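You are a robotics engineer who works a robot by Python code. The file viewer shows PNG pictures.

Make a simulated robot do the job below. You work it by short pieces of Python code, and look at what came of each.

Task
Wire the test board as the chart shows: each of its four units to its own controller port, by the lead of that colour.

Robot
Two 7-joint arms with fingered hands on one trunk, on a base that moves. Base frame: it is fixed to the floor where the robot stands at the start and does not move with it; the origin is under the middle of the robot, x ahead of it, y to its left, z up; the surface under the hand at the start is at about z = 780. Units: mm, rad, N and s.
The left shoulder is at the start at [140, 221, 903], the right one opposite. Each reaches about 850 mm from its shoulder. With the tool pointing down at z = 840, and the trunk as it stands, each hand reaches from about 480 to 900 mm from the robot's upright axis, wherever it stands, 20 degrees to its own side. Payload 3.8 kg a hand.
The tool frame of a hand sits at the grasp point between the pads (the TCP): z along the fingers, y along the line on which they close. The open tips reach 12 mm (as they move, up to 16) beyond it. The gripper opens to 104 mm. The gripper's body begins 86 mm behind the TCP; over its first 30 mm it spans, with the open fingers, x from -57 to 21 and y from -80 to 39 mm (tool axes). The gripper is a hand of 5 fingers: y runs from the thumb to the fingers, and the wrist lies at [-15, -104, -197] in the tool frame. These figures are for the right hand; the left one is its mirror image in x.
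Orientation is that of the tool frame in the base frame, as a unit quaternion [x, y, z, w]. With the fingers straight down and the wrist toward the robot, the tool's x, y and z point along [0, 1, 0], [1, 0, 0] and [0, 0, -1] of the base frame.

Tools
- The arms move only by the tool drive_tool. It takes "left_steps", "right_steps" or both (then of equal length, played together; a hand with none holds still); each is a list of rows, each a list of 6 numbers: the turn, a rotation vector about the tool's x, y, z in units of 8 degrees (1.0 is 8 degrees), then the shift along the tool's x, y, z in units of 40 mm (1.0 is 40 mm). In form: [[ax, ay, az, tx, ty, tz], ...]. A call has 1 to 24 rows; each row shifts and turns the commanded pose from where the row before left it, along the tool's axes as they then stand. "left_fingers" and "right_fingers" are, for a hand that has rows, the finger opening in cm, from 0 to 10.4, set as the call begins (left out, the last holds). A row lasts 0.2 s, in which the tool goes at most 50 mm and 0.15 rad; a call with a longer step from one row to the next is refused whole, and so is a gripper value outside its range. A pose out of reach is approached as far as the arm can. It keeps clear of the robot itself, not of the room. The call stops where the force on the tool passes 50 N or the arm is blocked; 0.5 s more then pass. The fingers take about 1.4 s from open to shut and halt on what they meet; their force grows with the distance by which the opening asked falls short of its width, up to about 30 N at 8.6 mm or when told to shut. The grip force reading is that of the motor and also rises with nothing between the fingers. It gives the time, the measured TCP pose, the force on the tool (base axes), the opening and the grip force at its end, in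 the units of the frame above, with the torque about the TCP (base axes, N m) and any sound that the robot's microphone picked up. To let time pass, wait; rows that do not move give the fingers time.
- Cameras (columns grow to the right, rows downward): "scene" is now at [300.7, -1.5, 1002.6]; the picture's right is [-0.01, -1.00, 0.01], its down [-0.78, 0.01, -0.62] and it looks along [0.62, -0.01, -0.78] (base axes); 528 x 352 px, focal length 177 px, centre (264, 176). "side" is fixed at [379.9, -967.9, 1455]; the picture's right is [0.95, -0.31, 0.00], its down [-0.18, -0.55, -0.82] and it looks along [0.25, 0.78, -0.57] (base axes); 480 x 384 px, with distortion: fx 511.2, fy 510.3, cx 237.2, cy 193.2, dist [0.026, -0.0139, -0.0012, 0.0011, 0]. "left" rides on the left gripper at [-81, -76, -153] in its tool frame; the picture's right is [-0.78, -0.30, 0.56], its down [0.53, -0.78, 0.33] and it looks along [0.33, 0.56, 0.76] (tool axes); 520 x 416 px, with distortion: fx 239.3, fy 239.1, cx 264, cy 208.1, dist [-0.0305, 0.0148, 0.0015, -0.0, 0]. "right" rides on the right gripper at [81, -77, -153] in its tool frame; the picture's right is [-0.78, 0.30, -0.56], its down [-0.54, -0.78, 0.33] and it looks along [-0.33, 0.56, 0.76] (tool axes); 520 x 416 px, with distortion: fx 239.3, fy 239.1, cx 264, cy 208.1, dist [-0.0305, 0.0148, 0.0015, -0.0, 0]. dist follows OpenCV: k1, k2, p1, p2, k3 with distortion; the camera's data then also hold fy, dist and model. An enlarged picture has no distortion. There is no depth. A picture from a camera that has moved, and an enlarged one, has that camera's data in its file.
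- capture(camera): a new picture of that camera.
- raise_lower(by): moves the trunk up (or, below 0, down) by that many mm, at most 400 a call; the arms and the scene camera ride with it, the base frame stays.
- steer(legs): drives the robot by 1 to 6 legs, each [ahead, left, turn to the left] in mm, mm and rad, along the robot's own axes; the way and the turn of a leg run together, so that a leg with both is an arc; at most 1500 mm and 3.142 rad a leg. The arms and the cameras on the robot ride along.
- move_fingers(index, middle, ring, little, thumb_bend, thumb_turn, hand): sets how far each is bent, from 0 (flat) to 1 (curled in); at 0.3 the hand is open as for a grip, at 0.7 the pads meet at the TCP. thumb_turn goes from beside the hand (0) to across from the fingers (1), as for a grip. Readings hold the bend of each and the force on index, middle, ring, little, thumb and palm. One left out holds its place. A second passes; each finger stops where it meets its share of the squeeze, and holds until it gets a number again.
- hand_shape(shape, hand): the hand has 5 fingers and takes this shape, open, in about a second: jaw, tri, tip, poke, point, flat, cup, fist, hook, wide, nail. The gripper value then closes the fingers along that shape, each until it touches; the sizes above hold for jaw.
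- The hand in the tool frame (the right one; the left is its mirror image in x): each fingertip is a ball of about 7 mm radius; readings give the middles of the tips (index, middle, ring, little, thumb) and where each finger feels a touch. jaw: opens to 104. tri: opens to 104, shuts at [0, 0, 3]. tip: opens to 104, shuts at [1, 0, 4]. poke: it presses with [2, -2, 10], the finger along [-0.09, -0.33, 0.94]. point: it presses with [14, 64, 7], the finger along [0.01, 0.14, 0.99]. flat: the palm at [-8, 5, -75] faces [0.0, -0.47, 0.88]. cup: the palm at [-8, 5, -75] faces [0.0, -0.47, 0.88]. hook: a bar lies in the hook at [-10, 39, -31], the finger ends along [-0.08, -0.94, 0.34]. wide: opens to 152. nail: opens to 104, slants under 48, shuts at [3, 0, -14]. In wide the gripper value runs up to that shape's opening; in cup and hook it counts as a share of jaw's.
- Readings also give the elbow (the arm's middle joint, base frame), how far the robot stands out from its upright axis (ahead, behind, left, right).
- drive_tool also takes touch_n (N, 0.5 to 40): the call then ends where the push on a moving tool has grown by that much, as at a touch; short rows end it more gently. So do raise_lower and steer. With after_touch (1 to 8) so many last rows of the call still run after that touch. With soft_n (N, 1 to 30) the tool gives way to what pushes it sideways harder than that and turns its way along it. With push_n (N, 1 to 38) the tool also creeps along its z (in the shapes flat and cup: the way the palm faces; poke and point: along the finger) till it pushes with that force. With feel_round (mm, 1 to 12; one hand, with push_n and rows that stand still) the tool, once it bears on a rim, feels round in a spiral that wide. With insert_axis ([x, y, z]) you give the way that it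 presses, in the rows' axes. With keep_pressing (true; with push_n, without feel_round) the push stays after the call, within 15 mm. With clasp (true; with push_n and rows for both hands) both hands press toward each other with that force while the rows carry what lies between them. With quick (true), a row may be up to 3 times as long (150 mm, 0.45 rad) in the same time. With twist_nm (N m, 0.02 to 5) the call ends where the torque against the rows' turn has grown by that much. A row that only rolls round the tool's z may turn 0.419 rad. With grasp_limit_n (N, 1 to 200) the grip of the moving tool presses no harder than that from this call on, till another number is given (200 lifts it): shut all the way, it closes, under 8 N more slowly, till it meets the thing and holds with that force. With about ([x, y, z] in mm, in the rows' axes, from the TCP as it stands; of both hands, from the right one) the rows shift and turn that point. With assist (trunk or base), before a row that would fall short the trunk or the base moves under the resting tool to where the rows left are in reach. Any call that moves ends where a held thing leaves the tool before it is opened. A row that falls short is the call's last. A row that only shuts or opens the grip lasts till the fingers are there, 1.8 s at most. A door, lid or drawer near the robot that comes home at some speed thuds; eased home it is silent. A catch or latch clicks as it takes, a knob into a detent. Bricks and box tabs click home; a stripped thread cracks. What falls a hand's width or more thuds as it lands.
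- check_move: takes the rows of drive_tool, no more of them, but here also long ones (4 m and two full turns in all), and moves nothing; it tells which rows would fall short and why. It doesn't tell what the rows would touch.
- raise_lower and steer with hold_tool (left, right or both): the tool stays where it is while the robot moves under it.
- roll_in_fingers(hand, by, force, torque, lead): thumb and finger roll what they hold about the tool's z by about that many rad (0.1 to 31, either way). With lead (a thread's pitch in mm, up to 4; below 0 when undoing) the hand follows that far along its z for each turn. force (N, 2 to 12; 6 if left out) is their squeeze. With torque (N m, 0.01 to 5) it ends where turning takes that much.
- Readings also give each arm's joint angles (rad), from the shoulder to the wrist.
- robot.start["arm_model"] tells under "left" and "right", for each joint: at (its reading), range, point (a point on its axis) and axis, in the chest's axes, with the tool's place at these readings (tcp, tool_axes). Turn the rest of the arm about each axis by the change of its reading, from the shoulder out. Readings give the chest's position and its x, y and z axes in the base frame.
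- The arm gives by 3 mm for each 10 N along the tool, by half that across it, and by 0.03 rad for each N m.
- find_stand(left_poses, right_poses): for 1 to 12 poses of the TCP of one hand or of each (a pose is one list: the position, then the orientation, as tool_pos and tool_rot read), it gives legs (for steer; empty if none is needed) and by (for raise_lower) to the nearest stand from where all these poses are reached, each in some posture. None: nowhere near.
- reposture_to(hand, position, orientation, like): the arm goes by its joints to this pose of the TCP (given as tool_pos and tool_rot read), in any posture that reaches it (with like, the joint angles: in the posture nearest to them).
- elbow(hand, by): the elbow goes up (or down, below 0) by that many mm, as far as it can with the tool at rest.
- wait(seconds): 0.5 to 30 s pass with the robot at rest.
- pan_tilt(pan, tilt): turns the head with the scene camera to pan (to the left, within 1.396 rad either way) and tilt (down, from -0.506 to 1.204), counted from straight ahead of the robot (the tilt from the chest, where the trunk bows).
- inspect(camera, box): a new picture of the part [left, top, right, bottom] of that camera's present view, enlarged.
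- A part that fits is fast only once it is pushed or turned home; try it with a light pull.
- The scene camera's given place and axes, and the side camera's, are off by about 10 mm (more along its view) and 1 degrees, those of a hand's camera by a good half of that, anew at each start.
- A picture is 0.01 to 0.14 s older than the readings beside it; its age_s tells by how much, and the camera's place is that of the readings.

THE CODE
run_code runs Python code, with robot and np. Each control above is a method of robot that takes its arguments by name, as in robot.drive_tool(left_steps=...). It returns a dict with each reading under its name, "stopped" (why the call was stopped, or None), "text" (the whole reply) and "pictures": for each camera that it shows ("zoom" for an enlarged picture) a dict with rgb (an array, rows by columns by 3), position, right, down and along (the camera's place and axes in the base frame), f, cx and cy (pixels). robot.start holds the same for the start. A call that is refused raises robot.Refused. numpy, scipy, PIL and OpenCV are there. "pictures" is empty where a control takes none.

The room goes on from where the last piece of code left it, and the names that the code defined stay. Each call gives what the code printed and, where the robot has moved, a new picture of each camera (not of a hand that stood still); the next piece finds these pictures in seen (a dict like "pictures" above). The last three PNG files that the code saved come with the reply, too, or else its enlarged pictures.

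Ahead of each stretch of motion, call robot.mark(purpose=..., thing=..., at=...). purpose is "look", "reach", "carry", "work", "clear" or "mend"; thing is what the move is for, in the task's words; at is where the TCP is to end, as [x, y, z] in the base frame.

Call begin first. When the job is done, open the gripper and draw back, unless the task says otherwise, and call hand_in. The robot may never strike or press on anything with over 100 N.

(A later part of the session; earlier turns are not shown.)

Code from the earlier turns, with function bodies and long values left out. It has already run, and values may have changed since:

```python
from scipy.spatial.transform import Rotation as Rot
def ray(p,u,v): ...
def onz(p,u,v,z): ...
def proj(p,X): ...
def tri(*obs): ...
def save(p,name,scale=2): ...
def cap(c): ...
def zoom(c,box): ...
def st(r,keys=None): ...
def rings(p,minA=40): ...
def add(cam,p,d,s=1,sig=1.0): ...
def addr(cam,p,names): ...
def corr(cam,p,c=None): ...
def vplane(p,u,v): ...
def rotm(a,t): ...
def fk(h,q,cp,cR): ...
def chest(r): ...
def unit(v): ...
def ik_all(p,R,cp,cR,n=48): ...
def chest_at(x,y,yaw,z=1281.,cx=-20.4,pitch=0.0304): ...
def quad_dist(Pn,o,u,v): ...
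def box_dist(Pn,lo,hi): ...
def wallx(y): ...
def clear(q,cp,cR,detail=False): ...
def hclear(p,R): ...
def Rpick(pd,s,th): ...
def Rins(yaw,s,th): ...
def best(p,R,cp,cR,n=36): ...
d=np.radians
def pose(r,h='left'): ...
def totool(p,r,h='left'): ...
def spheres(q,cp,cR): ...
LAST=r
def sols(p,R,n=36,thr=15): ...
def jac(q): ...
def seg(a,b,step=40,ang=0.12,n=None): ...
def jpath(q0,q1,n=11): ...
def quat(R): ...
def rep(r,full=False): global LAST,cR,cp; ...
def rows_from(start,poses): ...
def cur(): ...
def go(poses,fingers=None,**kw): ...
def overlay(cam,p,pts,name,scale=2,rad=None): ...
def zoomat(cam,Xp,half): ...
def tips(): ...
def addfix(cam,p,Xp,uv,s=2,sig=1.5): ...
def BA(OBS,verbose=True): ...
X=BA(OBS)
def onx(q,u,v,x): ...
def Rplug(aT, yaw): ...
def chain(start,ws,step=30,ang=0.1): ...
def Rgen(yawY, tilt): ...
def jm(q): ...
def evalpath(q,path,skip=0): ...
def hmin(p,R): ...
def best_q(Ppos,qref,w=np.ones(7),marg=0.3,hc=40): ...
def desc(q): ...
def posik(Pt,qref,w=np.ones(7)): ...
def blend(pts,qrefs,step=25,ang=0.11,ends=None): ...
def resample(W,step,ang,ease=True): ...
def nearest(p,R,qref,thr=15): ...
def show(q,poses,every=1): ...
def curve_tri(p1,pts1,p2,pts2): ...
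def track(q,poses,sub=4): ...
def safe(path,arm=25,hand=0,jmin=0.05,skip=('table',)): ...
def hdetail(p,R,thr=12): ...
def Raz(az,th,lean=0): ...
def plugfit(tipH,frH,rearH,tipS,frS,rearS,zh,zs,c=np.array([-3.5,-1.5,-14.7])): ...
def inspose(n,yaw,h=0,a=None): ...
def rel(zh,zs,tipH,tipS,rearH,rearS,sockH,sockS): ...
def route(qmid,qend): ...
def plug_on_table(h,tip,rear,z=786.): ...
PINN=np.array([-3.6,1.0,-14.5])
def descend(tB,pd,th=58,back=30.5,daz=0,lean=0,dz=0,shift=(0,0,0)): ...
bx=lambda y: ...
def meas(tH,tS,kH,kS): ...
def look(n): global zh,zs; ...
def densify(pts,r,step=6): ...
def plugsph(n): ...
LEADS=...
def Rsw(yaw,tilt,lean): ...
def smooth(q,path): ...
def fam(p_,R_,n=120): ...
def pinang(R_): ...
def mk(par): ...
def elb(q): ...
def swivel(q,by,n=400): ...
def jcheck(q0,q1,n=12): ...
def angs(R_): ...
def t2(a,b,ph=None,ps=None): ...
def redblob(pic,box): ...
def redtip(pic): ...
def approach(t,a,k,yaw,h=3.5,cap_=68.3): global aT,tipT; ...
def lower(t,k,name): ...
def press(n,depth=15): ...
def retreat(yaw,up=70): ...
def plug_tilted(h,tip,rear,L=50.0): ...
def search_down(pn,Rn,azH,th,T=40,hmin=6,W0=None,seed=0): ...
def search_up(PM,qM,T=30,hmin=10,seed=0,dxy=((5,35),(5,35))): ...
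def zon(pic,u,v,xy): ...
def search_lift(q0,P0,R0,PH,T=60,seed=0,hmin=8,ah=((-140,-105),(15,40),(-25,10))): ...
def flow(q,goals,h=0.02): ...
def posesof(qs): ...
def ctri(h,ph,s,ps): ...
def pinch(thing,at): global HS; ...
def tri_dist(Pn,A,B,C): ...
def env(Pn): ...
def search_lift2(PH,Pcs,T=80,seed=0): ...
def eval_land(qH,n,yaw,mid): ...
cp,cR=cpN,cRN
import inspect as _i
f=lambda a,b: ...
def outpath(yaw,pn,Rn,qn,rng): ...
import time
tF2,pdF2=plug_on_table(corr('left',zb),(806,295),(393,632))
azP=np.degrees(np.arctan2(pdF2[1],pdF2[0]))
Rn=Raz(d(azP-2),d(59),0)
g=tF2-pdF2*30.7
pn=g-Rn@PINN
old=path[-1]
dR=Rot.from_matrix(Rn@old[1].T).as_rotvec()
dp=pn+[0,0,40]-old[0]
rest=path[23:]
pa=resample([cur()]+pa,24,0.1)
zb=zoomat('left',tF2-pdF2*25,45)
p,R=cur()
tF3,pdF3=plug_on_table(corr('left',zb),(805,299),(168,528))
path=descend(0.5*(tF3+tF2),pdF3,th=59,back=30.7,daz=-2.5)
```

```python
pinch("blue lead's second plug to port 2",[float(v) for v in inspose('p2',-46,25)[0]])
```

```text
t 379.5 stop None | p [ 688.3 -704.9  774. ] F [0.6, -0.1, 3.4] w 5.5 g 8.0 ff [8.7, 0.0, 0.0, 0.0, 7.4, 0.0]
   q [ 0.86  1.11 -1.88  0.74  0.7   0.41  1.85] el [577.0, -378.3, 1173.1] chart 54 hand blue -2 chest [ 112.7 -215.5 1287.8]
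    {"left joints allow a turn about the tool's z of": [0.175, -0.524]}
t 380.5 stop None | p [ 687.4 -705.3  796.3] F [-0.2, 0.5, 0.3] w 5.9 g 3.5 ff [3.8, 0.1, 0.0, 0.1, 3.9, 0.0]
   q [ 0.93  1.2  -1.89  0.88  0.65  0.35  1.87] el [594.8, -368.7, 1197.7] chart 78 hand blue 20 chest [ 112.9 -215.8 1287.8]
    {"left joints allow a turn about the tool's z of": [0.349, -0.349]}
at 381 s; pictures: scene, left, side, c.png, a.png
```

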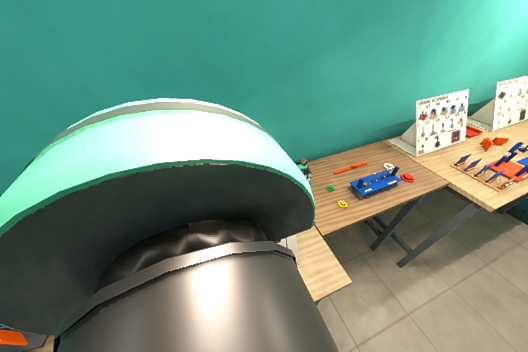

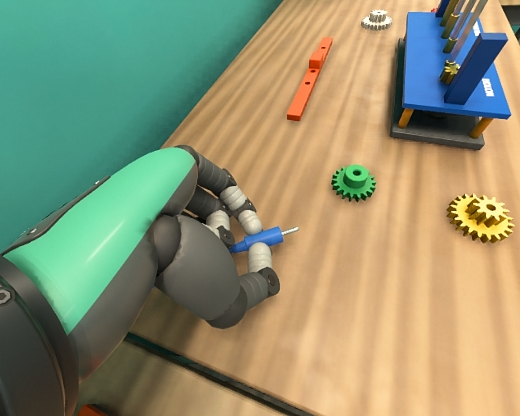

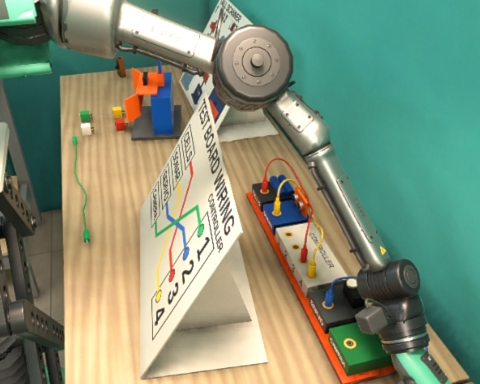

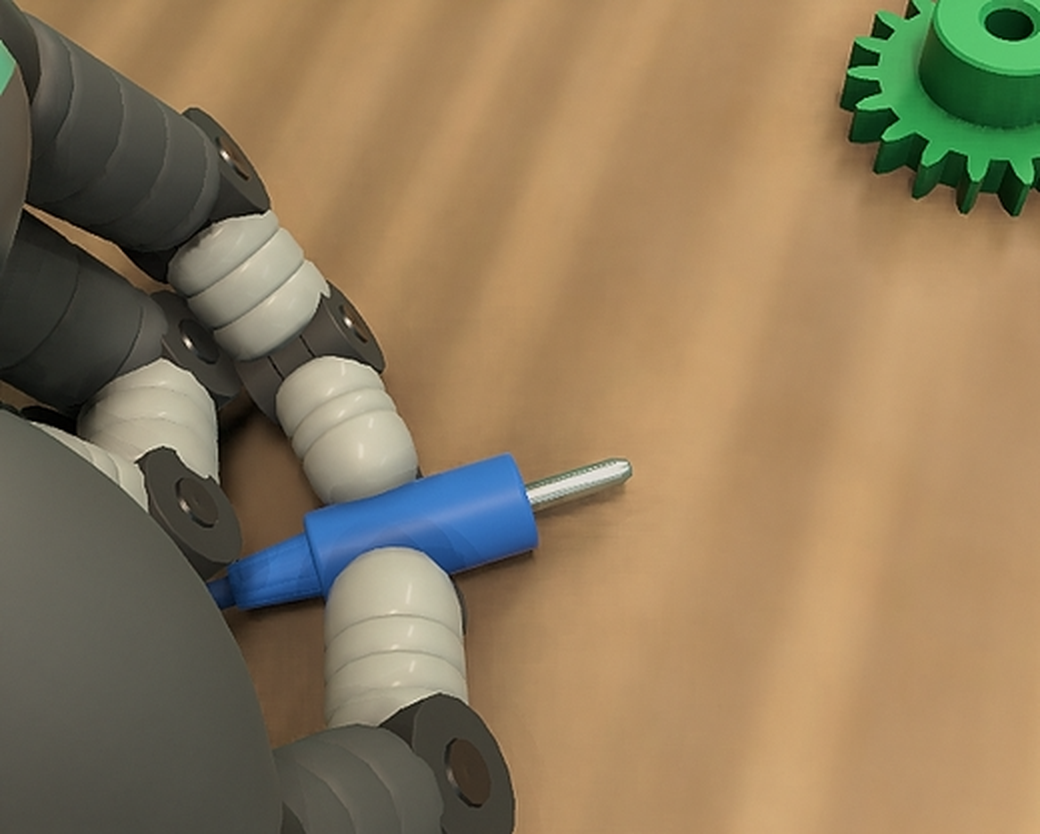

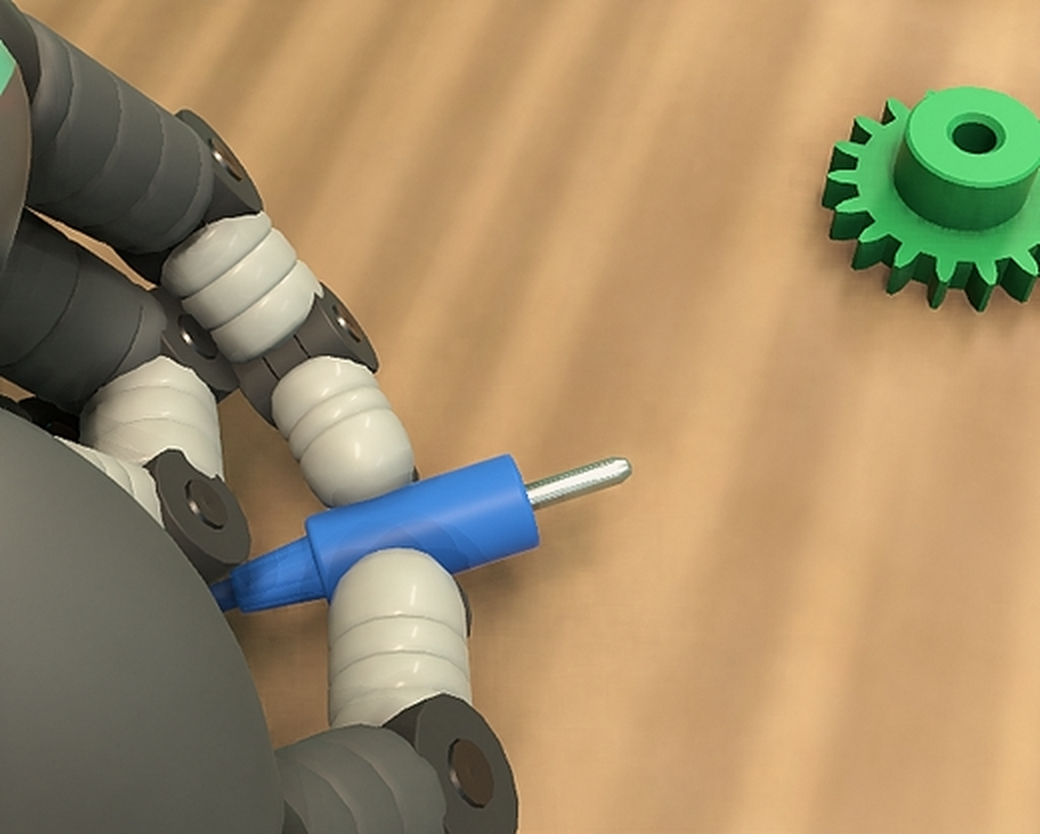

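```python
n='p2';tipT=np.array([-30.3,-2,2.]);aT=unit(np.array([-0.91,-0.02,0.41]))
LEADS['blue']=np.r_[plugsph('SERVO'),densify([[699,-457,857],[706,-459,873],[730,-465,876],[765,-485,864]],2)]
for yaw in (-38,-42,-46,-50,-54):
    o_=[]
    for h_ in (24,3.5,-14):
        p_,R_=inspose(n,yaw,h_);qq=track(posik(p_,np.array([0.3,1.64,-1.9,1.7,1.65,1.5,-1.26])),[(p_,R_)],10)[-1]
        o_.append((int(clear(qq,cp,cR)),round(jm(qq),2),{k_:v for k_,v in hclear(p_,R_).items() if v<22}))
    print(yaw,o_,qq)
res=search_up(np.array([745,-490,985.]),[0.3,1.99,-1.6,1.6,1.18,1.0,0.14],T=40,dxy=((5,35),(5,45)))
```

```text
-38 [(14, np.float64(0.35), {'gusset': 12, 'red': 16}), (18, np.float64(0.34), {'gusset': 11, 'red': 16}), (17, np.float64(0.34), {'gusset': 11, 'table': 13, 'board': 9, 'red': 13})] [ 0.12  1.46 -2.08  1.51  1.85  1.67 -1.22]
-42 [(23, np.float64(0.34), {'red': 13}), (26, np.float64(0.33), {'gusset': 21, 'red': 15}), (23, np.float64(0.33), {'gusset': 20, 'table': 13, 'board': 9, 'yellow': 20, 'red': 15})] [ 0.11  1.45 -2.09  1.46  1.8   1.68 -1.21]
-46 [(32, np.float64(0.33), {'red': 11}), (34, np.float64(0.32), {'red': 13}), (31, np.float64(0.31), {'table': 13, 'board': 10, 'yellow': 14, 'red': 18})] [ 0.1   1.44 -2.1   1.4   1.74  1.69 -1.2 ]
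-50 [(41, np.float64(0.31), {'red': 9}), (41, np.float64(0.3), {'board': 17, 'yellow': 18, 'red': 11}), (38, np.float64(0.3), {'table': 15, 'board': 10, 'yellow': 7, 'red': 13})] [ 0.09  1.42 -2.11  1.35  1.69  1.71 -1.18]
-54 [(50, np.float64(0.3), {'board': 20, 'red': 7}), (48, np.float64(0.29), {'board': 5, 'yellow': 13, 'red': 9}), (45, np.float64(0.28), {'table': 15, 'board': 0, 'parts': 21, 'yellow': 2, 'red': 5})] [ 0.08  1.41 -2.11  1.29  1.64  1.72 -1.17]
231 37
{'m': np.float64(0.15), 'j': np.float64(0.49), 'arm': 78, 'hand': 23, 'n': 15, 'a1': array([-153.,   53.,  -20.]), 'q': array([ 0.7 ,  2.07, -1.81,  1.62,  0.92,  0.88,  0.25])}
{'m': np.float64(0.15), 'j': np.float64(0.49), 'arm': 78, 'hand': 24, 'n': 16, 'a1': array([-156.,   48.,  -23.]), 'q': array([ 0.7 ,  2.08, -1.81,  1.62,  0.92,  0.88,  0.25])}
{'m': np.float64(0.15), 'j': np.float64(0.49), 'arm': 78, 'hand': 18, 'n': 16, 'a1': array([-160.,   54.,  -23.]), 'q': array([ 0.67,  2.07, -1.8 ,  1.62,  0.95,  0.89,  0.24])}
{'m': np.float64(0.14), 'j': np.float64(0.5), 'arm': 78, 'hand': 16, 'n': 17, 'a1': array([-144.,   44.,  -15.]), 'q': array([ 0.62,  2.07, -1.77,  1.62,  0.98,  0.91,  0.22])}
{'m': np.float64(0.16), 'j': np.float64(0.51), 'arm': 75, 'hand': 15, 'n': 16, 'a1': array([-149.,   48.,  -23.]), 'q': array([ 0.56,  2.06, -1.74,  1.62,  1.02,  0.93,  0.21])}
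{'m': np.float64(0.16), 'j': np.float64(0.5), 'arm': 78, 'hand': 20, 'n': 16, 'a1': array([-157.,   58.,  -25.]), 'q': array([ 0.61,  2.06, -1.77,  1.62,  0.99,  0.92,  0.22])}
{'m': np.float64(0.15), 'j': np.float64(0.5), 'arm': 71, 'hand': 12, 'n': 18, 'a1': array([-147.,   39.,  -18.]), 'q': array([ 0.63,  2.07, -1.78,  1.62,  0.97,  0.91,  0.23])}
{'m': np.float64(0.18), 'j': np.float64(0.5), 'arm': 78, 'hand': 18, 'n': 16, 'a1': array([-147.,   48.,  -20.]), 'q': array([ 0.57,  2.06, -1.75,  1.62,  1.01,  0.93,  0.21])}
at 381 s; pictures: none, as the robot has not moved
```

```python
yaw=-45;up=res[0]['path'];qM=res[0]['q'];PM,RM=up[-1]
pI,RI=inspose(n,yaw,27);qI=track(posik(pI,np.array([0.3,1.64,-1.9,1.7,1.65,1.5,-1.26])),[(pI,RI)],10)[-1]
q=np.array(LAST['left_joint angles']);cands=[]
for Pa in ([755,-420,975],[760,-410,965],[750,-400,970]):
  for Pb in ([735,-340,925],[742,-345,930]):
    B=blend([PM,Pa,Pb,pI],[qM,None,None,qI],step=8,ang=0.04,ends=(RM,RI))
    path=resample([cur()]+up+B,24,0.11)
    e=evalpath(q,path,skip=4);m,qs=smooth(q,path);qd=track(e['q'],[inspose(n,yaw,-15)],10)[-1];print(Pa,Pb,len(path),round(m,2),e,qd,round(jm(qd),2));cands.append((e['hand'],e['arm'],path))
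path=max(cands,key=lambda x:(min(x[0],11),x[1]))[2]
for w,x in list(zip(path,track(q,path,3)))[::2]:
    c=clear(x,cp,cR,True);k_=min(c,key=c.get);h=hclear(*w);kh=min(h,key=h.get);print(w[0].round(),angs(w[1]),k_,int(c[k_]),kh,h[kh],x)
```

```text
[755, -420, 975] [735, -340, 925] 25 0.53 {'jm': np.float64(0.04), 'arm': 29, 'hand': 13, 'err': np.float64(0.0), 'q': array([ 0.55,  1.6 , -2.51,  1.57,  1.66,  1.67, -1.22])} [ 0.47  1.38 -2.55  1.41  1.86  1.76 -1.18] 0.02
[755, -420, 975] [742, -345, 930] 25 0.57 {'jm': np.float64(0.03), 'arm': 29, 'hand': 13, 'err': np.float64(0.0), 'q': array([ 0.52,  1.6 , -2.48,  1.57,  1.67,  1.67, -1.22])} [ 0.44  1.38 -2.52  1.41  1.85  1.76 -1.18] 0.05
[760, -410, 965] [735, -340, 925] 25 0.49 {'jm': np.float64(0.02), 'arm': 29, 'hand': 13, 'err': np.float64(0.0), 'q': array([ 0.58,  1.6 , -2.55,  1.57,  1.66,  1.66, -1.22])} [ 0.47  1.38 -2.56  1.41  1.86  1.77 -1.18] 0.01
[760, -410, 965] [742, -345, 930] 25 0.53 {'jm': np.float64(0.03), 'arm': 29, 'hand': 13, 'err': np.float64(0.0), 'q': array([ 0.55,  1.6 , -2.52,  1.57,  1.66,  1.67, -1.22])} [ 0.47  1.38 -2.56  1.41  1.86  1.76 -1.18] 0.01
[750, -400, 970] [735, -340, 925] 25 0.55 {'jm': np.float64(0.04), 'arm': 29, 'hand': 13, 'err': np.float64(0.0), 'q': array([ 0.54,  1.6 , -2.5 ,  1.57,  1.66,  1.67, -1.22])} [ 0.46  1.38 -2.54  1.41  1.85  1.76 -1.18] 0.03
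[750, -400, 970] [742, -345, 930] 25 0.58 {'jm': np.float64(0.03), 'arm': 29, 'hand': 13, 'err': np.float64(0.0), 'q': array([ 0.51,  1.6 , -2.48,  1.57,  1.67,  1.67, -1.22])} [ 0.44  1.39 -2.51  1.41  1.84  1.76 -1.18] 0.05
[ 691. -702.  805.] (-147, 58, -3) chart 80 parts 22 [ 0.89  1.22 -1.83  0.9   0.7   0.38  1.78]
[ 704. -689.  841.] (-151, 53, -12) chart 90 parts 29 [ 0.75  1.31 -1.69  0.95  0.89  0.56  1.49]
[ 716. -668.  878.] (-156, 50, -22) wall 96 parts 51 [ 0.68  1.41 -1.65  1.01  0.98  0.74  1.29]
[ 722. -632.  908.] (-165, 55, -26) wall 94 parts 51 [ 0.66  1.59 -1.64  1.22  1.    0.74  1.05]
[ 728. -596.  938.] (-175, 59, -29) wall 95 wall 64 [ 0.66  1.76 -1.66  1.38  0.99  0.75  0.84]
[ 734. -558.  961.] (-186, 61, -29) wall 98 wall 66 [ 0.67  1.89 -1.7   1.5   0.97  0.79  0.63]
[ 740. -520.  974.] (-197, 60, -28) wall 101 wall 68 [ 0.69  2.   -1.76  1.57  0.95  0.84  0.41]
[ 748. -479.  985.] (-207, 56, -25) wall 105 wall 71 [ 0.71  2.08 -1.85  1.62  0.93  0.91  0.2 ]
[ 755. -433.  978.] (-214, 50, -23) wall 110 chart 73 [ 0.78  2.11 -2.01  1.61  0.95  1.03 -0.05]
[ 752. -389.  963.] (-220, 43, -18) chart 119 chart 76 [ 0.87  2.13 -2.19  1.61  0.97  1.11 -0.32]
[ 740. -351.  938.] (-224, 38, -13) chart 84 red 56 [ 0.98  2.13 -2.4   1.61  1.    1.16 -0.59]
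[ 725. -327.  901.] (-225, 29, -6) chart 50 red 23 [ 0.55  1.76 -2.41  1.59  1.5   1.55 -1.04]
[ 713. -319.  875.] (-225, 24, -1) chart 29 red 13 [ 0.55  1.6  -2.51  1.57  1.66  1.67 -1.22]
at 381 s; pictures: none, as the robot has not moved
```

```python
rng=np.random.default_rng(1);res2=[];t0=time.time();p,R=cur();a0=np.array(angs(R),float)
def fixaz(a): a=np.array(a,float);a[0]=a[0]-360 if a[0]>0 else a[0];return a
aI=fixaz(angs(RI))
while time.time()-t0<110:
    a1=a0+[rng.uniform(-35,0),rng.uniform(-18,12),rng.uniform(-28,5)];P1=p+[rng.uniform(10,40),rng.uniform(10,50),rng.uniform(70,105)]
    a2=np.array([rng.uniform(-225,-180),rng.uniform(35,70),rng.uniform(-45,-5)]);P2_=np.array([rng.uniform(735,765),rng.uniform(-540,-480),rng.uniform(935,975)])
    a3=np.array([rng.uniform(-240,-210),rng.uniform(22,50),rng.uniform(-25,5)]);P3=np.array([rng.uniform(735,760),rng.uniform(-390,-350),rng.uniform(925,955)])
    Rr=lambda a:Raz(*[d(v) for v in a])
    path=resample([(p,R)]+chain((p,R),[(P1,Rr(a1)),(P2_,Rr(a2)),(P3,Rr(a3)),(pI,RI)],step=12),25,0.11)
    hc=min(min(v for k_,v in hclear(*w).items() if k_!='table') for w in path[1:-2])
    if hc<15: continue
    m,qs=smooth(q,path);ca=min(clear(x,cp,cR) for x in qs[::2])
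    res2.append(dict(m=round(m,2),j=round(min(jm(x) for x in qs),2),arm=int(ca),hand=hc,n=len(path),a1=a1.round(),a2=a2.round(),P2=P2_.round(),a3=a3.round(),q=qs[-1],path=path))
ok=[x for x in res2 if x['arm']>25 and x['q'][5]>0];ok.sort(key=lambda x:x['m']+0.01*x['n']-min(x['j'],0.3));print(len(res2),len(ok))
for x in ok[:8]: print({k_:v for k_,v in x.items() if k_!='path'})
```

```text
0 0
at 381 s; pictures: none, as the robot has not moved
```

```python
print([ (w[0].round(),min(hclear(*w).items(),key=lambda kv:kv[1])) for w in path[-6:]],angs(RI),a0)
res2=[];t0=time.time()
while time.time()-t0<110:
    a1=a0+[rng.uniform(-35,0),rng.uniform(-18,12),rng.uniform(-28,5)];P1=p+[rng.uniform(10,40),rng.uniform(10,50),rng.uniform(70,105)]
    a2=np.array([rng.uniform(-225,-180),rng.uniform(35,70),rng.uniform(-45,-5)]);P2_=np.array([rng.uniform(735,765),rng.uniform(-540,-480),rng.uniform(945,985)])
    a3=np.array([rng.uniform(-240,-210),rng.uniform(22,50),rng.uniform(-25,5)]);P3=np.array([rng.uniform(730,760),rng.uniform(-380,-335),rng.uniform(930,965)])
    path=resample([(p,R)]+chain((p,R),[(P1,Rr(a1)),(P2_,Rr(a2)),(P3,Rr(a3)),(pI,RI)],step=12),25,0.11)
    hc=min(min(v for k_,v in hclear(*w).items() if k_!='table') for w in path[1:])
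    if hc<9: continue
    m,qs=smooth(q,path);ca=min(clear(x,cp,cR) for x in qs[::2])
    res2.append(dict(m=round(m,2),j=round(min(jm(x) for x in qs),2),arm=int(ca),hand=hc,n=len(path),a1=a1.round(),a2=a2.round(),P2=P2_.round(),a3=a3.round(),q=qs[-1],path=path))
ok=[x for x in res2 if x['arm']>25 and x['q'][5]>0];ok.sort(key=lambda x:x['m']+0.01*x['n']-min(x['j'],0.3));print(len(res2),len(ok))
for x in ok[:8]: print({k_:v for k_,v in x.items() if k_!='path'})
```

```text
[(array([ 720., -335.,  889.]), ('red', 16)), (array([ 718., -332.,  886.]), ('red', 12)), (array([ 717., -328.,  883.]), ('red', 11)), (array([ 715., -324.,  879.]), ('red', 11)), (array([ 714., -321.,  877.]), ('red', 12)), (array([ 713., -319.,  875.]), ('red', 13))] (-225, 24, -1) [-146.   59.    0.]
0 0
at 381 s; pictures: none, as the robot has not moved
```

```python
for w in path: print(w[0].round(),angs(w[1]),min(((k_,v) for k_,v in hclear(*w).items() if k_!='table'),key=lambda kv:kv[1]))
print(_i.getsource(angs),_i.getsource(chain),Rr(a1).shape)
```

```text
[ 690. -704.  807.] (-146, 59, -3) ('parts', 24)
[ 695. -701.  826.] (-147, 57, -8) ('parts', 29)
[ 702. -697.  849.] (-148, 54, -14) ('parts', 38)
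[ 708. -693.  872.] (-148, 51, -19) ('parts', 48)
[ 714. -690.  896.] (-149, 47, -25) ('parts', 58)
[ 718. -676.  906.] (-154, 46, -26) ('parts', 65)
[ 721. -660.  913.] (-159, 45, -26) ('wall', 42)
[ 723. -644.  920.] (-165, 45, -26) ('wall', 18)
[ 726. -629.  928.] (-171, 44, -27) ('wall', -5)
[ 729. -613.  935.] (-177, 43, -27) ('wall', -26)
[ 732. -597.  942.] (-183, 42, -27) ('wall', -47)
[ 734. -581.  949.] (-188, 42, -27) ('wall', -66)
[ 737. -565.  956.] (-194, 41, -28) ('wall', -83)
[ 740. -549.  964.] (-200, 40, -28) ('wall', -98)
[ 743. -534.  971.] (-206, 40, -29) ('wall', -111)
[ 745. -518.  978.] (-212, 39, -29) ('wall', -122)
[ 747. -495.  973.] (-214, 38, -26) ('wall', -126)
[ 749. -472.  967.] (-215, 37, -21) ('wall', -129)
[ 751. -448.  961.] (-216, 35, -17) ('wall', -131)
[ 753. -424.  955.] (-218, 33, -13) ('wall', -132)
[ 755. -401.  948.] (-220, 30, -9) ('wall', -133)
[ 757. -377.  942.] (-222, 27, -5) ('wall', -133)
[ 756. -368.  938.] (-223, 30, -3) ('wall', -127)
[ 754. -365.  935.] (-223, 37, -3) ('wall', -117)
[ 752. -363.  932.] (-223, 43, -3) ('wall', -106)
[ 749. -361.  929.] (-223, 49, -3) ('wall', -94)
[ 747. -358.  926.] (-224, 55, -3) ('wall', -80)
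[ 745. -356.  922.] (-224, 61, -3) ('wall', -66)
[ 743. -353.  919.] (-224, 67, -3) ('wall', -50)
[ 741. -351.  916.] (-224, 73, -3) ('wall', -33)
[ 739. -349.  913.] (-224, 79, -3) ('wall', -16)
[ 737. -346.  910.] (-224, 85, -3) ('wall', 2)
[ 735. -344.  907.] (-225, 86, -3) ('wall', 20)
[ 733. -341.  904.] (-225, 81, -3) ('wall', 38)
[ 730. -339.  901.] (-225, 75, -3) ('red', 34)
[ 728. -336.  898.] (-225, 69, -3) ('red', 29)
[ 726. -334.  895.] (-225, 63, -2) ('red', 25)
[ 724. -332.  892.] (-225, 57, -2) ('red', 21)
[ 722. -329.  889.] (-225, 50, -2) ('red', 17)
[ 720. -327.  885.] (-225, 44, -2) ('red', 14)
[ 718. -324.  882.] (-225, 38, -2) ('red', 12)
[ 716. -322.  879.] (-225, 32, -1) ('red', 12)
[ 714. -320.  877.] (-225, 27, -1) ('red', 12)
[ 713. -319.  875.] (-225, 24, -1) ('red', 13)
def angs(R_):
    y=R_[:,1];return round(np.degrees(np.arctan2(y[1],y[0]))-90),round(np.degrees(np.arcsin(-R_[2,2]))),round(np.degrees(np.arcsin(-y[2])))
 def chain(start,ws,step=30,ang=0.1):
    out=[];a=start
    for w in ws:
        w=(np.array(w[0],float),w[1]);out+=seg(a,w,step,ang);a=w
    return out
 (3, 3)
at 381 s; pictures: none, as the robot has not moved
```

```python
res2=[];t0=time.time();B=blend([PM,[755,-420,975],[735,-340,925],pI],[qM,None,None,qI],step=8,ang=0.04,ends=(RM,RI));full=[cur()]+up+B
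near=lambda y:min(full,key=lambda w:abs(w[0][1]-y))
k1,k2,k3=near(-675),near(-515),near(-365)
pert=lambda w,sp,sa:(w[0]+rng.normal(0,1,3)*sp,Rot.from_rotvec(rng.normal(0,d(sa),3)).as_matrix()@w[1])
def evalk(ks):
    path=resample([(p,R)]+chain((p,R),list(ks)+[(pI+[6,-2,22],RI),(pI,RI)],step=12),25,0.11)
    hc=min(min(v for k_,v in hclear(*w).items() if k_!='table') for w in path[1:])
    hw=min(min(hclear(*w)[k_] for k_ in('wall','chart','parts')) for w in path[1:])
    if hc<10 or hw<20: return None
    m,qs=smooth(q,path);ca=min(clear(x,cp,cR) for x in qs[::2]);j=min(jm(x) for x in qs)
    if ca<26 or qs[-1][5]<0: return None
    return dict(c=round(m+0.012*len(path)-min(j,0.3),3),m=round(m,2),j=round(j,2),arm=int(ca),hand=hc,hw=hw,n=len(path),q=qs[-1],path=path,ks=ks)
bst=None
while time.time()-t0<120:
    base=bst['ks'] if bst else (k1,k2,k3)
    x=evalk([pert(w,np.array([6,10,8]),5) if rng.random()<0.7 else w for w in base])
    if x and min(w[0][2] for w in x['ks'][1:])>935 and (bst is None or x['c']<bst['c']): bst=x
print({k_:v for k_,v in bst.items() if k_ not in('path','ks')})
for w,x in list(zip(bst['path'],track(q,bst['path'],3)))[::2]:
    c=clear(x,cp,cR,True);k_=min(c,key=c.get);h=hclear(*w);kh=min(h,key=h.get);print(w[0].round(),angs(w[1]),k_,int(c[k_]),kh,h[kh],x)
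```

```text
{'c': np.float64(0.211), 'm': np.float64(0.19), 'j': np.float64(0.33), 'arm': 32, 'hand': 13, 'hw': 23, 'n': 27, 'q': array([ 0.26,  1.59, -2.23,  1.57,  1.67,  1.67, -1.22])}
[ 691. -704.  803.] (-147, 59, -3) chart 79 parts 22 [ 0.88  1.22 -1.82  0.9   0.7   0.37  1.77]
[ 704. -699.  832.] (-150, 56, -13) chart 86 parts 26 [ 0.73  1.3  -1.63  0.96  0.92  0.48  1.39]
[ 720. -693.  864.] (-155, 51, -25) chart 89 parts 35 [ 0.63  1.33 -1.56  0.95  1.06  0.68  1.16]
[ 721. -665.  884.] (-163, 51, -33) blue 103 parts 47 [ 0.55  1.45 -1.54  1.11  1.21  0.78  0.84]
[ 720. -630.  901.] (-173, 51, -38) wall 116 parts 40 [ 0.49  1.57 -1.56  1.27  1.33  0.89  0.52]
[ 718. -596.  918.] (-186, 48, -41) chart 116 parts 41 [ 0.45  1.66 -1.61  1.4   1.39  1.02  0.25]
[ 716. -562.  935.] (-200, 44, -42) chart 111 parts 55 [ 0.42  1.74 -1.67  1.49  1.4   1.15  0.01]
[ 714. -527.  952.] (-214, 39, -39) chart 108 blue 59 [ 0.39  1.8  -1.74  1.55  1.39  1.29 -0.21]
[ 716. -489.  960.] (-221, 34, -33) chart 98 blue 66 [ 0.37  1.86 -1.82  1.63  1.4   1.37 -0.45]
[ 723. -444.  956.] (-221, 31, -23) chart 75 chart 66 [ 0.35  1.89 -1.91  1.72  1.49  1.41 -0.72]
[ 729. -400.  951.] (-219, 26, -14) chart 50 chart 39 [ 0.33  1.89 -2.01  1.77  1.59  1.48 -0.98]
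[ 731. -359.  938.] (-219, 22, -6) chart 32 gusset 19 [ 0.31  1.82 -2.11  1.76  1.65  1.57 -1.16]
[ 721. -326.  903.] (-224, 24, -2) chart 34 red 25 [ 0.27  1.7  -2.2   1.64  1.62  1.64 -1.2 ]
[ 713. -319.  875.] (-225, 24, -1) chart 29 red 13 [ 0.26  1.59 -2.23  1.57  1.67  1.67 -1.22]
at 381 s; pictures: none, as the robot has not moved
```

```python
def evalk(ks):
    if ks[1][0][0]<748 or ks[2][0][0]<745 or ks[1][0][2]<955 or ks[2][0][2]<940: return None
    path=resample([(p,R)]+chain((p,R),list(ks)+[(pI+[8,-2,24],RI),(pI,RI)],step=12),25,0.11)
    Hc=[hclear(*w) for w in path[1:]];hc=min(min(v for k_,v in h.items() if k_!='table') for h in Hc)
    hw=min(min(h[k_] for k_ in('wall','chart','gusset')) for h in Hc);hp=min(h['parts'] for h in Hc)
    if hc<10 or hw<28 or hp<20: return None
    m,qs=smooth(q,path);ca=min(clear(x,cp,cR) for x in qs[::2]);j=min(jm(x) for x in qs)
    if ca<26 or qs[-1][5]<0: return None
    return dict(c=round(m+0.012*len(path)-min(j,0.25),3),m=round(m,2),j=round(j,2),arm=int(ca),hand=hc,hw=hw,n=len(path),q=qs[-1],path=path,ks=ks)
ks0=list(bst['ks']);ks0[1]=(ks0[1][0]*[0,1,0]+[752,0,962],ks0[1][1]);ks0[2]=(ks0[2][0]*[0,1,0]+[750,0,948],ks0[2][1]);b2=evalk(ks0);print(b2 and {k_:v for k_,v in b2.items() if k_ not in('path','ks')})
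t0=time.time()
while time.time()-t0<100:
    base=b2['ks'] if b2 else ks0
    x=evalk([pert(w,np.array([4,10,6]),4) if rng.random()<0.6 else w for w in base])
    if x and (b2 is None or x['c']<b2['c']): b2=x
print({k_:v for k_,v in b2.items() if k_ not in('path','ks')})
for w,x in list(zip(b2['path'],track(q,b2['path'],3)))[::2]:
    c=clear(x,cp,cR,True);k_=min(c,key=c.get);h=hclear(*w);kh=min(h,key=h.get);print(w[0].round(),angs(w[1]),k_,int(c[k_]),kh,h[kh],x)
```

```text
{'c': np.float64(0.262), 'm': np.float64(0.19), 'j': np.float64(0.33), 'arm': 33, 'hand': 13, 'hw': 31, 'n': 27, 'q': array([ 0.23,  1.59, -2.21,  1.57,  1.67,  1.67, -1.22])}
{'c': np.float64(0.211), 'm': np.float64(0.16), 'j': np.float64(0.29), 'arm': 33, 'hand': 13, 'hw': 32, 'n': 25, 'q': array([ 0.31,  1.59, -2.28,  1.57,  1.67,  1.67, -1.22])}
[ 690. -704.  803.] (-147, 59, -3) chart 78 parts 22 [ 0.89  1.21 -1.83  0.89  0.7   0.38  1.78]
[ 700. -699.  829.] (-152, 55, -13) chart 81 parts 22 [ 0.75  1.27 -1.68  0.9   0.86  0.53  1.47]
[ 710. -693.  859.] (-158, 50, -24) chart 78 parts 29 [ 0.67  1.28 -1.62  0.84  0.95  0.76  1.29]
[ 721. -673.  885.] (-165, 48, -33) wall 87 parts 45 [ 0.6   1.34 -1.59  0.87  1.01  0.93  1.1 ]
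[ 732. -630.  907.] (-176, 49, -39) wall 83 parts 40 [ 0.52  1.5  -1.59  1.06  1.12  1.01  0.79]
[ 743. -587.  930.] (-189, 48, -42) wall 80 wall 47 [ 0.47  1.62 -1.64  1.19  1.19  1.13  0.52]
[ 753. -544.  952.] (-203, 45, -42) wall 77 wall 43 [ 0.43  1.72 -1.71  1.26  1.24  1.27  0.28]
[ 759. -498.  962.] (-213, 42, -38) wall 85 wall 52 [ 0.4   1.8  -1.8   1.36  1.29  1.35  0.02]
[ 758. -449.  954.] (-216, 40, -30) wall 111 wall 82 [ 0.37  1.86 -1.9   1.5   1.38  1.38 -0.3 ]
[ 757. -399.  947.] (-218, 35, -21) chart 95 yellow 59 [ 0.36  1.88 -2.02  1.6   1.48  1.44 -0.6 ]
[ 749. -355.  934.] (-219, 29, -12) chart 64 gusset 41 [ 0.35  1.83 -2.15  1.64  1.57  1.54 -0.89]
[ 724. -324.  903.] (-224, 25, -2) chart 39 red 26 [ 0.32  1.7  -2.24  1.62  1.61  1.63 -1.17]
[ 713. -319.  875.] (-225, 24, -1) chart 29 red 13 [ 0.31  1.59 -2.28  1.57  1.67  1.67 -1.22]
at 381 s; pictures: none, as the robot has not moved
```

```python
path=b2['path'];safe(path,arm=26,hand=8)
robot.mark(purpose='carry',thing="blue lead's second plug to port 2",at=[float(v) for v in pI])
r=go(path[:19],fingers=0,grasp_limit_n=17)
save(zoom('side',[270,150,480,384]),'/tmp/a.png')
```

```text
check: rows 25 arm 30 hand 13 jm 0.29 err 0.0 q_end [ 0.31  1.59 -2.28  1.57  1.67  1.67 -1.22]
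t 384.9 stop None | p [ 757.1 -396.5  946.7] F [-0.3, 1.5, 0.2] w 3.8 g 7.2 ff [7.4, 0.0, 0.0, 0.0, 7.1, 0.0]
   q [ 0.34  1.87 -2.02  1.59  1.48  1.46 -0.59] el [620.2, -238.2, 1339.6] chart 96 hand yellow 58 chest [ 113.  -215.9 1287.6]
    {"left joints allow a turn about the tool's z of": [5.061, -2.443]}
at 385 s; pictures: scene, left, side, a.png
```

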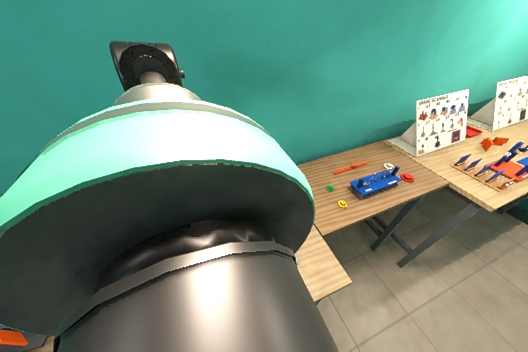

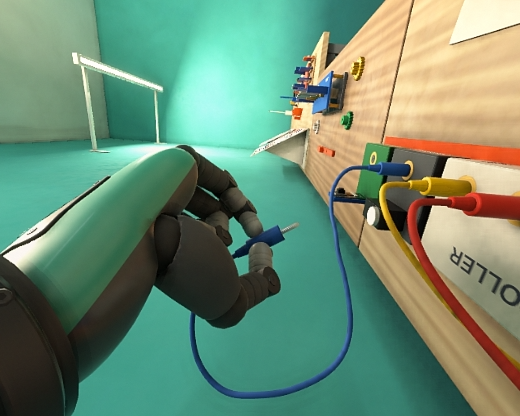

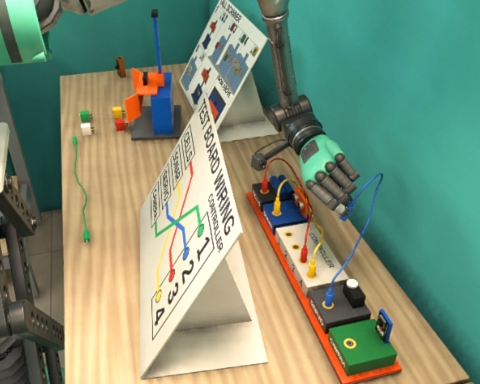

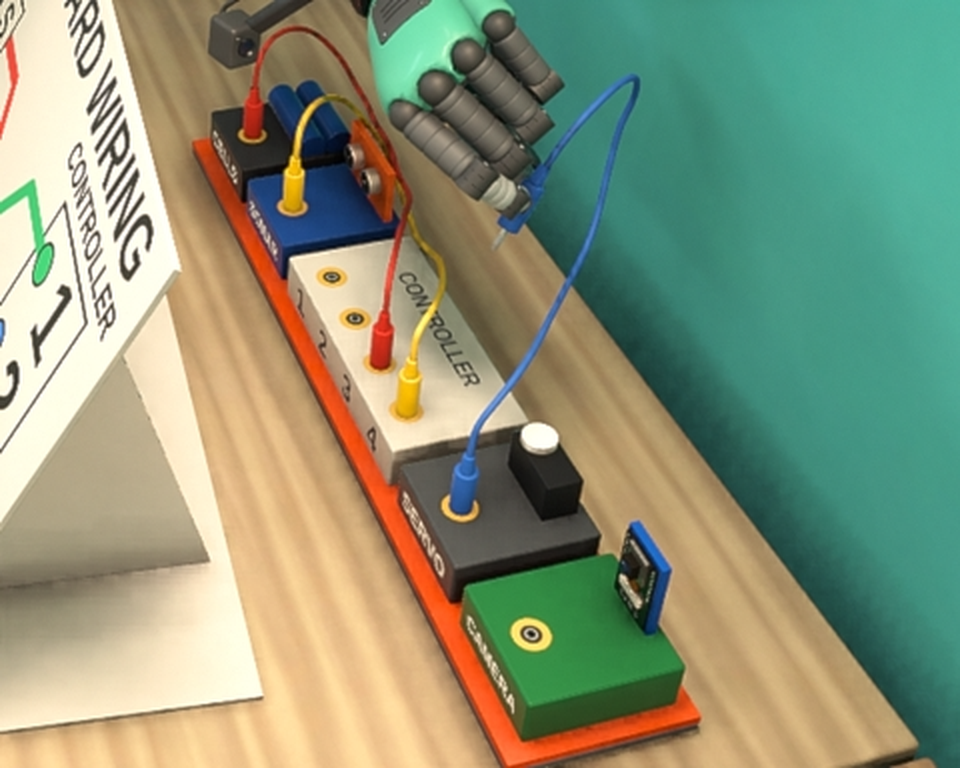

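```python
p,R=cur();zh=zoom('left',[220,180,340,300]);zs=zoomat('side',p+R@np.array([-8,-2,-8.]),30);save(zh,'/tmp/a.png');save(zs,'/tmp/b.png')
```

```text
at 385 s; pictures: a.png, b.png
```

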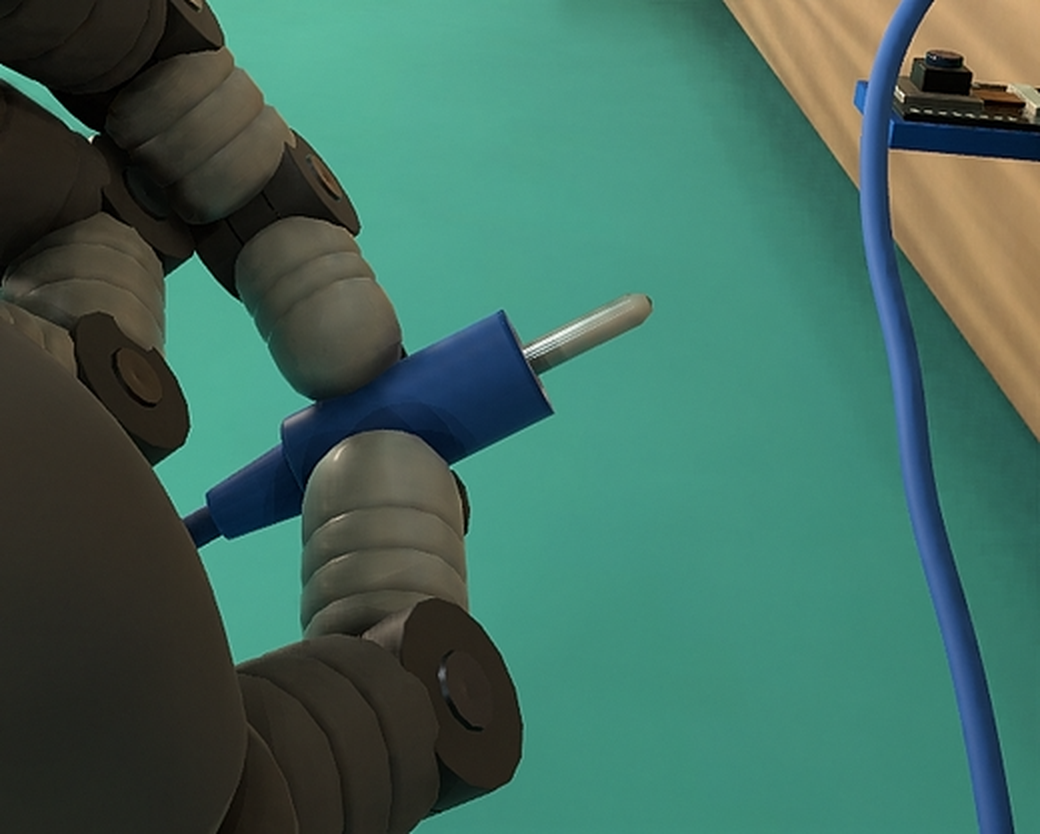

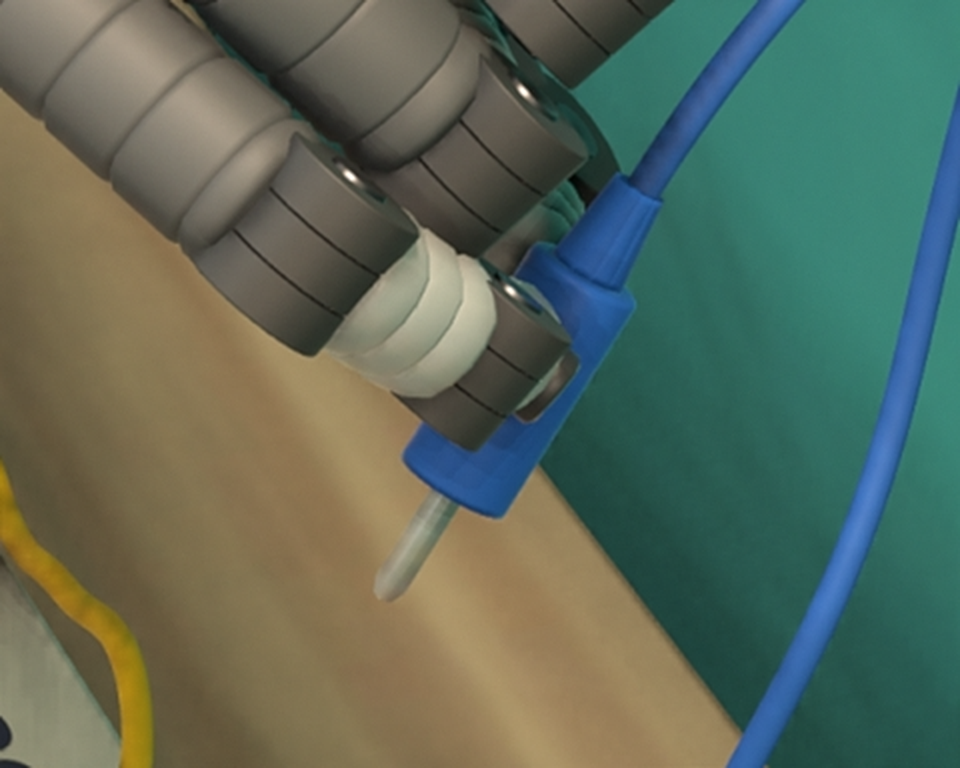

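```python
h=corr('left',zh);s=corr('side',zs);f=lambda a,b:tri((h,a[0]/2-.25,a[1]/2-.25),(s,b[0]/2-.25,b[1]/2-.25))
t,e1=f((652,302),(382,598));b,e2=f((215,517),(641,188));a=unit(t-b);aa=R.T@a
print(R.T@(t-p),e1,R.T@(b-p),e2,np.linalg.norm(t-b),aa,'theta',np.degrees(np.arctan2(-aa[0],aa[2])),'cam',R.T@(np.array(zh['position'])-p))
```

```text
[-31.25  -0.97   1.62] [0.5, 0.5] [ 16.55  -3.2  -13.25] [0.4, 0.4] 50.10783505535331 [-0.95  0.04  0.3 ] theta 72.72270206747557 cam [ -79.69  -76.34 -152.11]
at 385 s; pictures: none, as the robot has not moved
```

```python
tipT=R.T@(t-p)
for cap_ in (66,68.3,70,72.7):
  for ay in (0.04,0.0):
    a_=np.r_[unit(np.array([aa[0],ay]))*np.sin(d(cap_)),np.cos(d(cap_))]
    for yaw in (-45,):
        p_,R_=inspose(n,yaw,-14.5,a_);qq=track(posik(p_,np.array([0.3,1.4,-2.3,1.4,1.75,1.7,-1.2])),[(p_,R_)],10)[-1]
        print(cap_,ay,yaw,int(clear(qq,cp,cR)),round(jm(qq),2),hdetail(p_,R_,16),qq)
```

```text
66 0.04 -45 28 0.26 [('board', [-2.0, -35.0, -21.0], 12), ('board', [-3.0, 30.0, -16.0], 8)] [ 0.3   1.45 -2.31  1.46  1.78  1.66 -1.26]
66 0.0 -45 29 0.26 [('table', [-87.6, -88.0, -168.0], 14), ('board', [-2.0, -35.0, -21.0], 10), ('board', [-3.0, 30.0, -16.0], 9), ('yellow', [15.0, -71.0, -153.0], 16)] [ 0.28  1.43 -2.31  1.43  1.79  1.7  -1.22]
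68.3 0.04 -45 25 0.26 [('table', [-87.6, -88.0, -168.0], 10), ('board', [-2.0, -35.0, -21.0], 11), ('board', [-3.0, 30.0, -16.0], 8)] [ 0.28  1.42 -2.31  1.44  1.81  1.71 -1.28]
68.3 0.0 -45 26 0.26 [('table', [-87.6, -88.0, -168.0], 7), ('board', [-2.0, -35.0, -21.0], 10), ('board', [-3.0, 30.0, -16.0], 9)] [ 0.27  1.4  -2.31  1.41  1.82  1.75 -1.24]
70 0.04 -45 23 0.26 [('table', [-87.6, -88.0, -168.0], 5), ('board', [-2.0, -35.0, -21.0], 11), ('board', [-3.0, 30.0, -16.0], 8)] [ 0.27  1.4  -2.31  1.43  1.83  1.75 -1.3 ]
70 0.0 -45 25 0.22 [('table', [-87.6, -88.0, -168.0], 2), ('board', [-2.0, -40.0, -38.0], 16), ('board', [-2.0, -35.0, -21.0], 10), ('board', [-3.0, 30.0, -16.0], 9)] [ 0.25  1.38 -2.31  1.39  1.84  1.78 -1.26]
72.7 0.04 -45 22 0.21 [('gusset', [15.0, -71.0, -153.0], 16), ('table', [-87.6, -88.0, -168.0], -3), ('board', [-2.0, -40.0, -38.0], 16), ('board', [-2.0, -35.0, -21.0], 10), ('board', [-3.0, 30.0, -16.0], 9)] [ 0.25  1.36 -2.3   1.4   1.87  1.8  -1.33]
72.7 0.0 -45 24 0.17 [('table', [-87.6, -88.0, -168.0], -7), ('board', [-2.0, -40.0, -38.0], 14), ('board', [-2.0, -35.0, -21.0], 9), ('board', [-3.0, 30.0, -16.0], 9)] [ 0.23  1.34 -2.3   1.37  1.88  1.83 -1.28]
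at 385 s; pictures: none, as the robot has not moved
```

```python
aT=np.r_[unit(np.array([aa[0],0.035]))*np.sin(d(68.5)),np.cos(d(68.5))];yaw=-45
pI2,RI2=inspose(n,yaw,24);rest=path[19:];dR=Rot.from_matrix(RI2@RI.T).as_rotvec();dp=pI2-pI
pa=[(w[0]+dp*(i+1)/len(rest),Rot.from_rotvec(dR*(i+1)/len(rest)).as_matrix()@w[1]) for i,w in enumerate(rest)]
pa=resample([cur()]+pa,24,0.1);safe(pa,arm=22,hand=7)
r=go(pa)
zh=zoom('left',[220,180,340,300]);zs=zoomat('side',X[n]+[0,0,25],40);save(zh,'/tmp/a.png');save(zs,'/tmp/b.png')
```

```text
check: rows 8 arm 25 hand 13 jm 0.30 err 0.0 q_end [ 0.29  1.58 -2.27  1.58  1.7   1.68 -1.31]
t 387.7 stop None | p [ 714.6 -322.1  874.1] F [-0.2, 0.6, -0.3] w 4.1 g 7.8 ff [7.4, 0.0, 0.0, 0.1, 7.2, 0.0]
   q [ 0.28  1.59 -2.24  1.58  1.69  1.66 -1.3 ] el [627.4, -257.7, 1265.9] chart 27 hand red 10 chest [ 113.  -215.6 1287.6]
    {"left joints allow a turn about the tool's z of": [1.396, -0.524]}
at 388 s; pictures: scene, left, side, a.png, b.png
```

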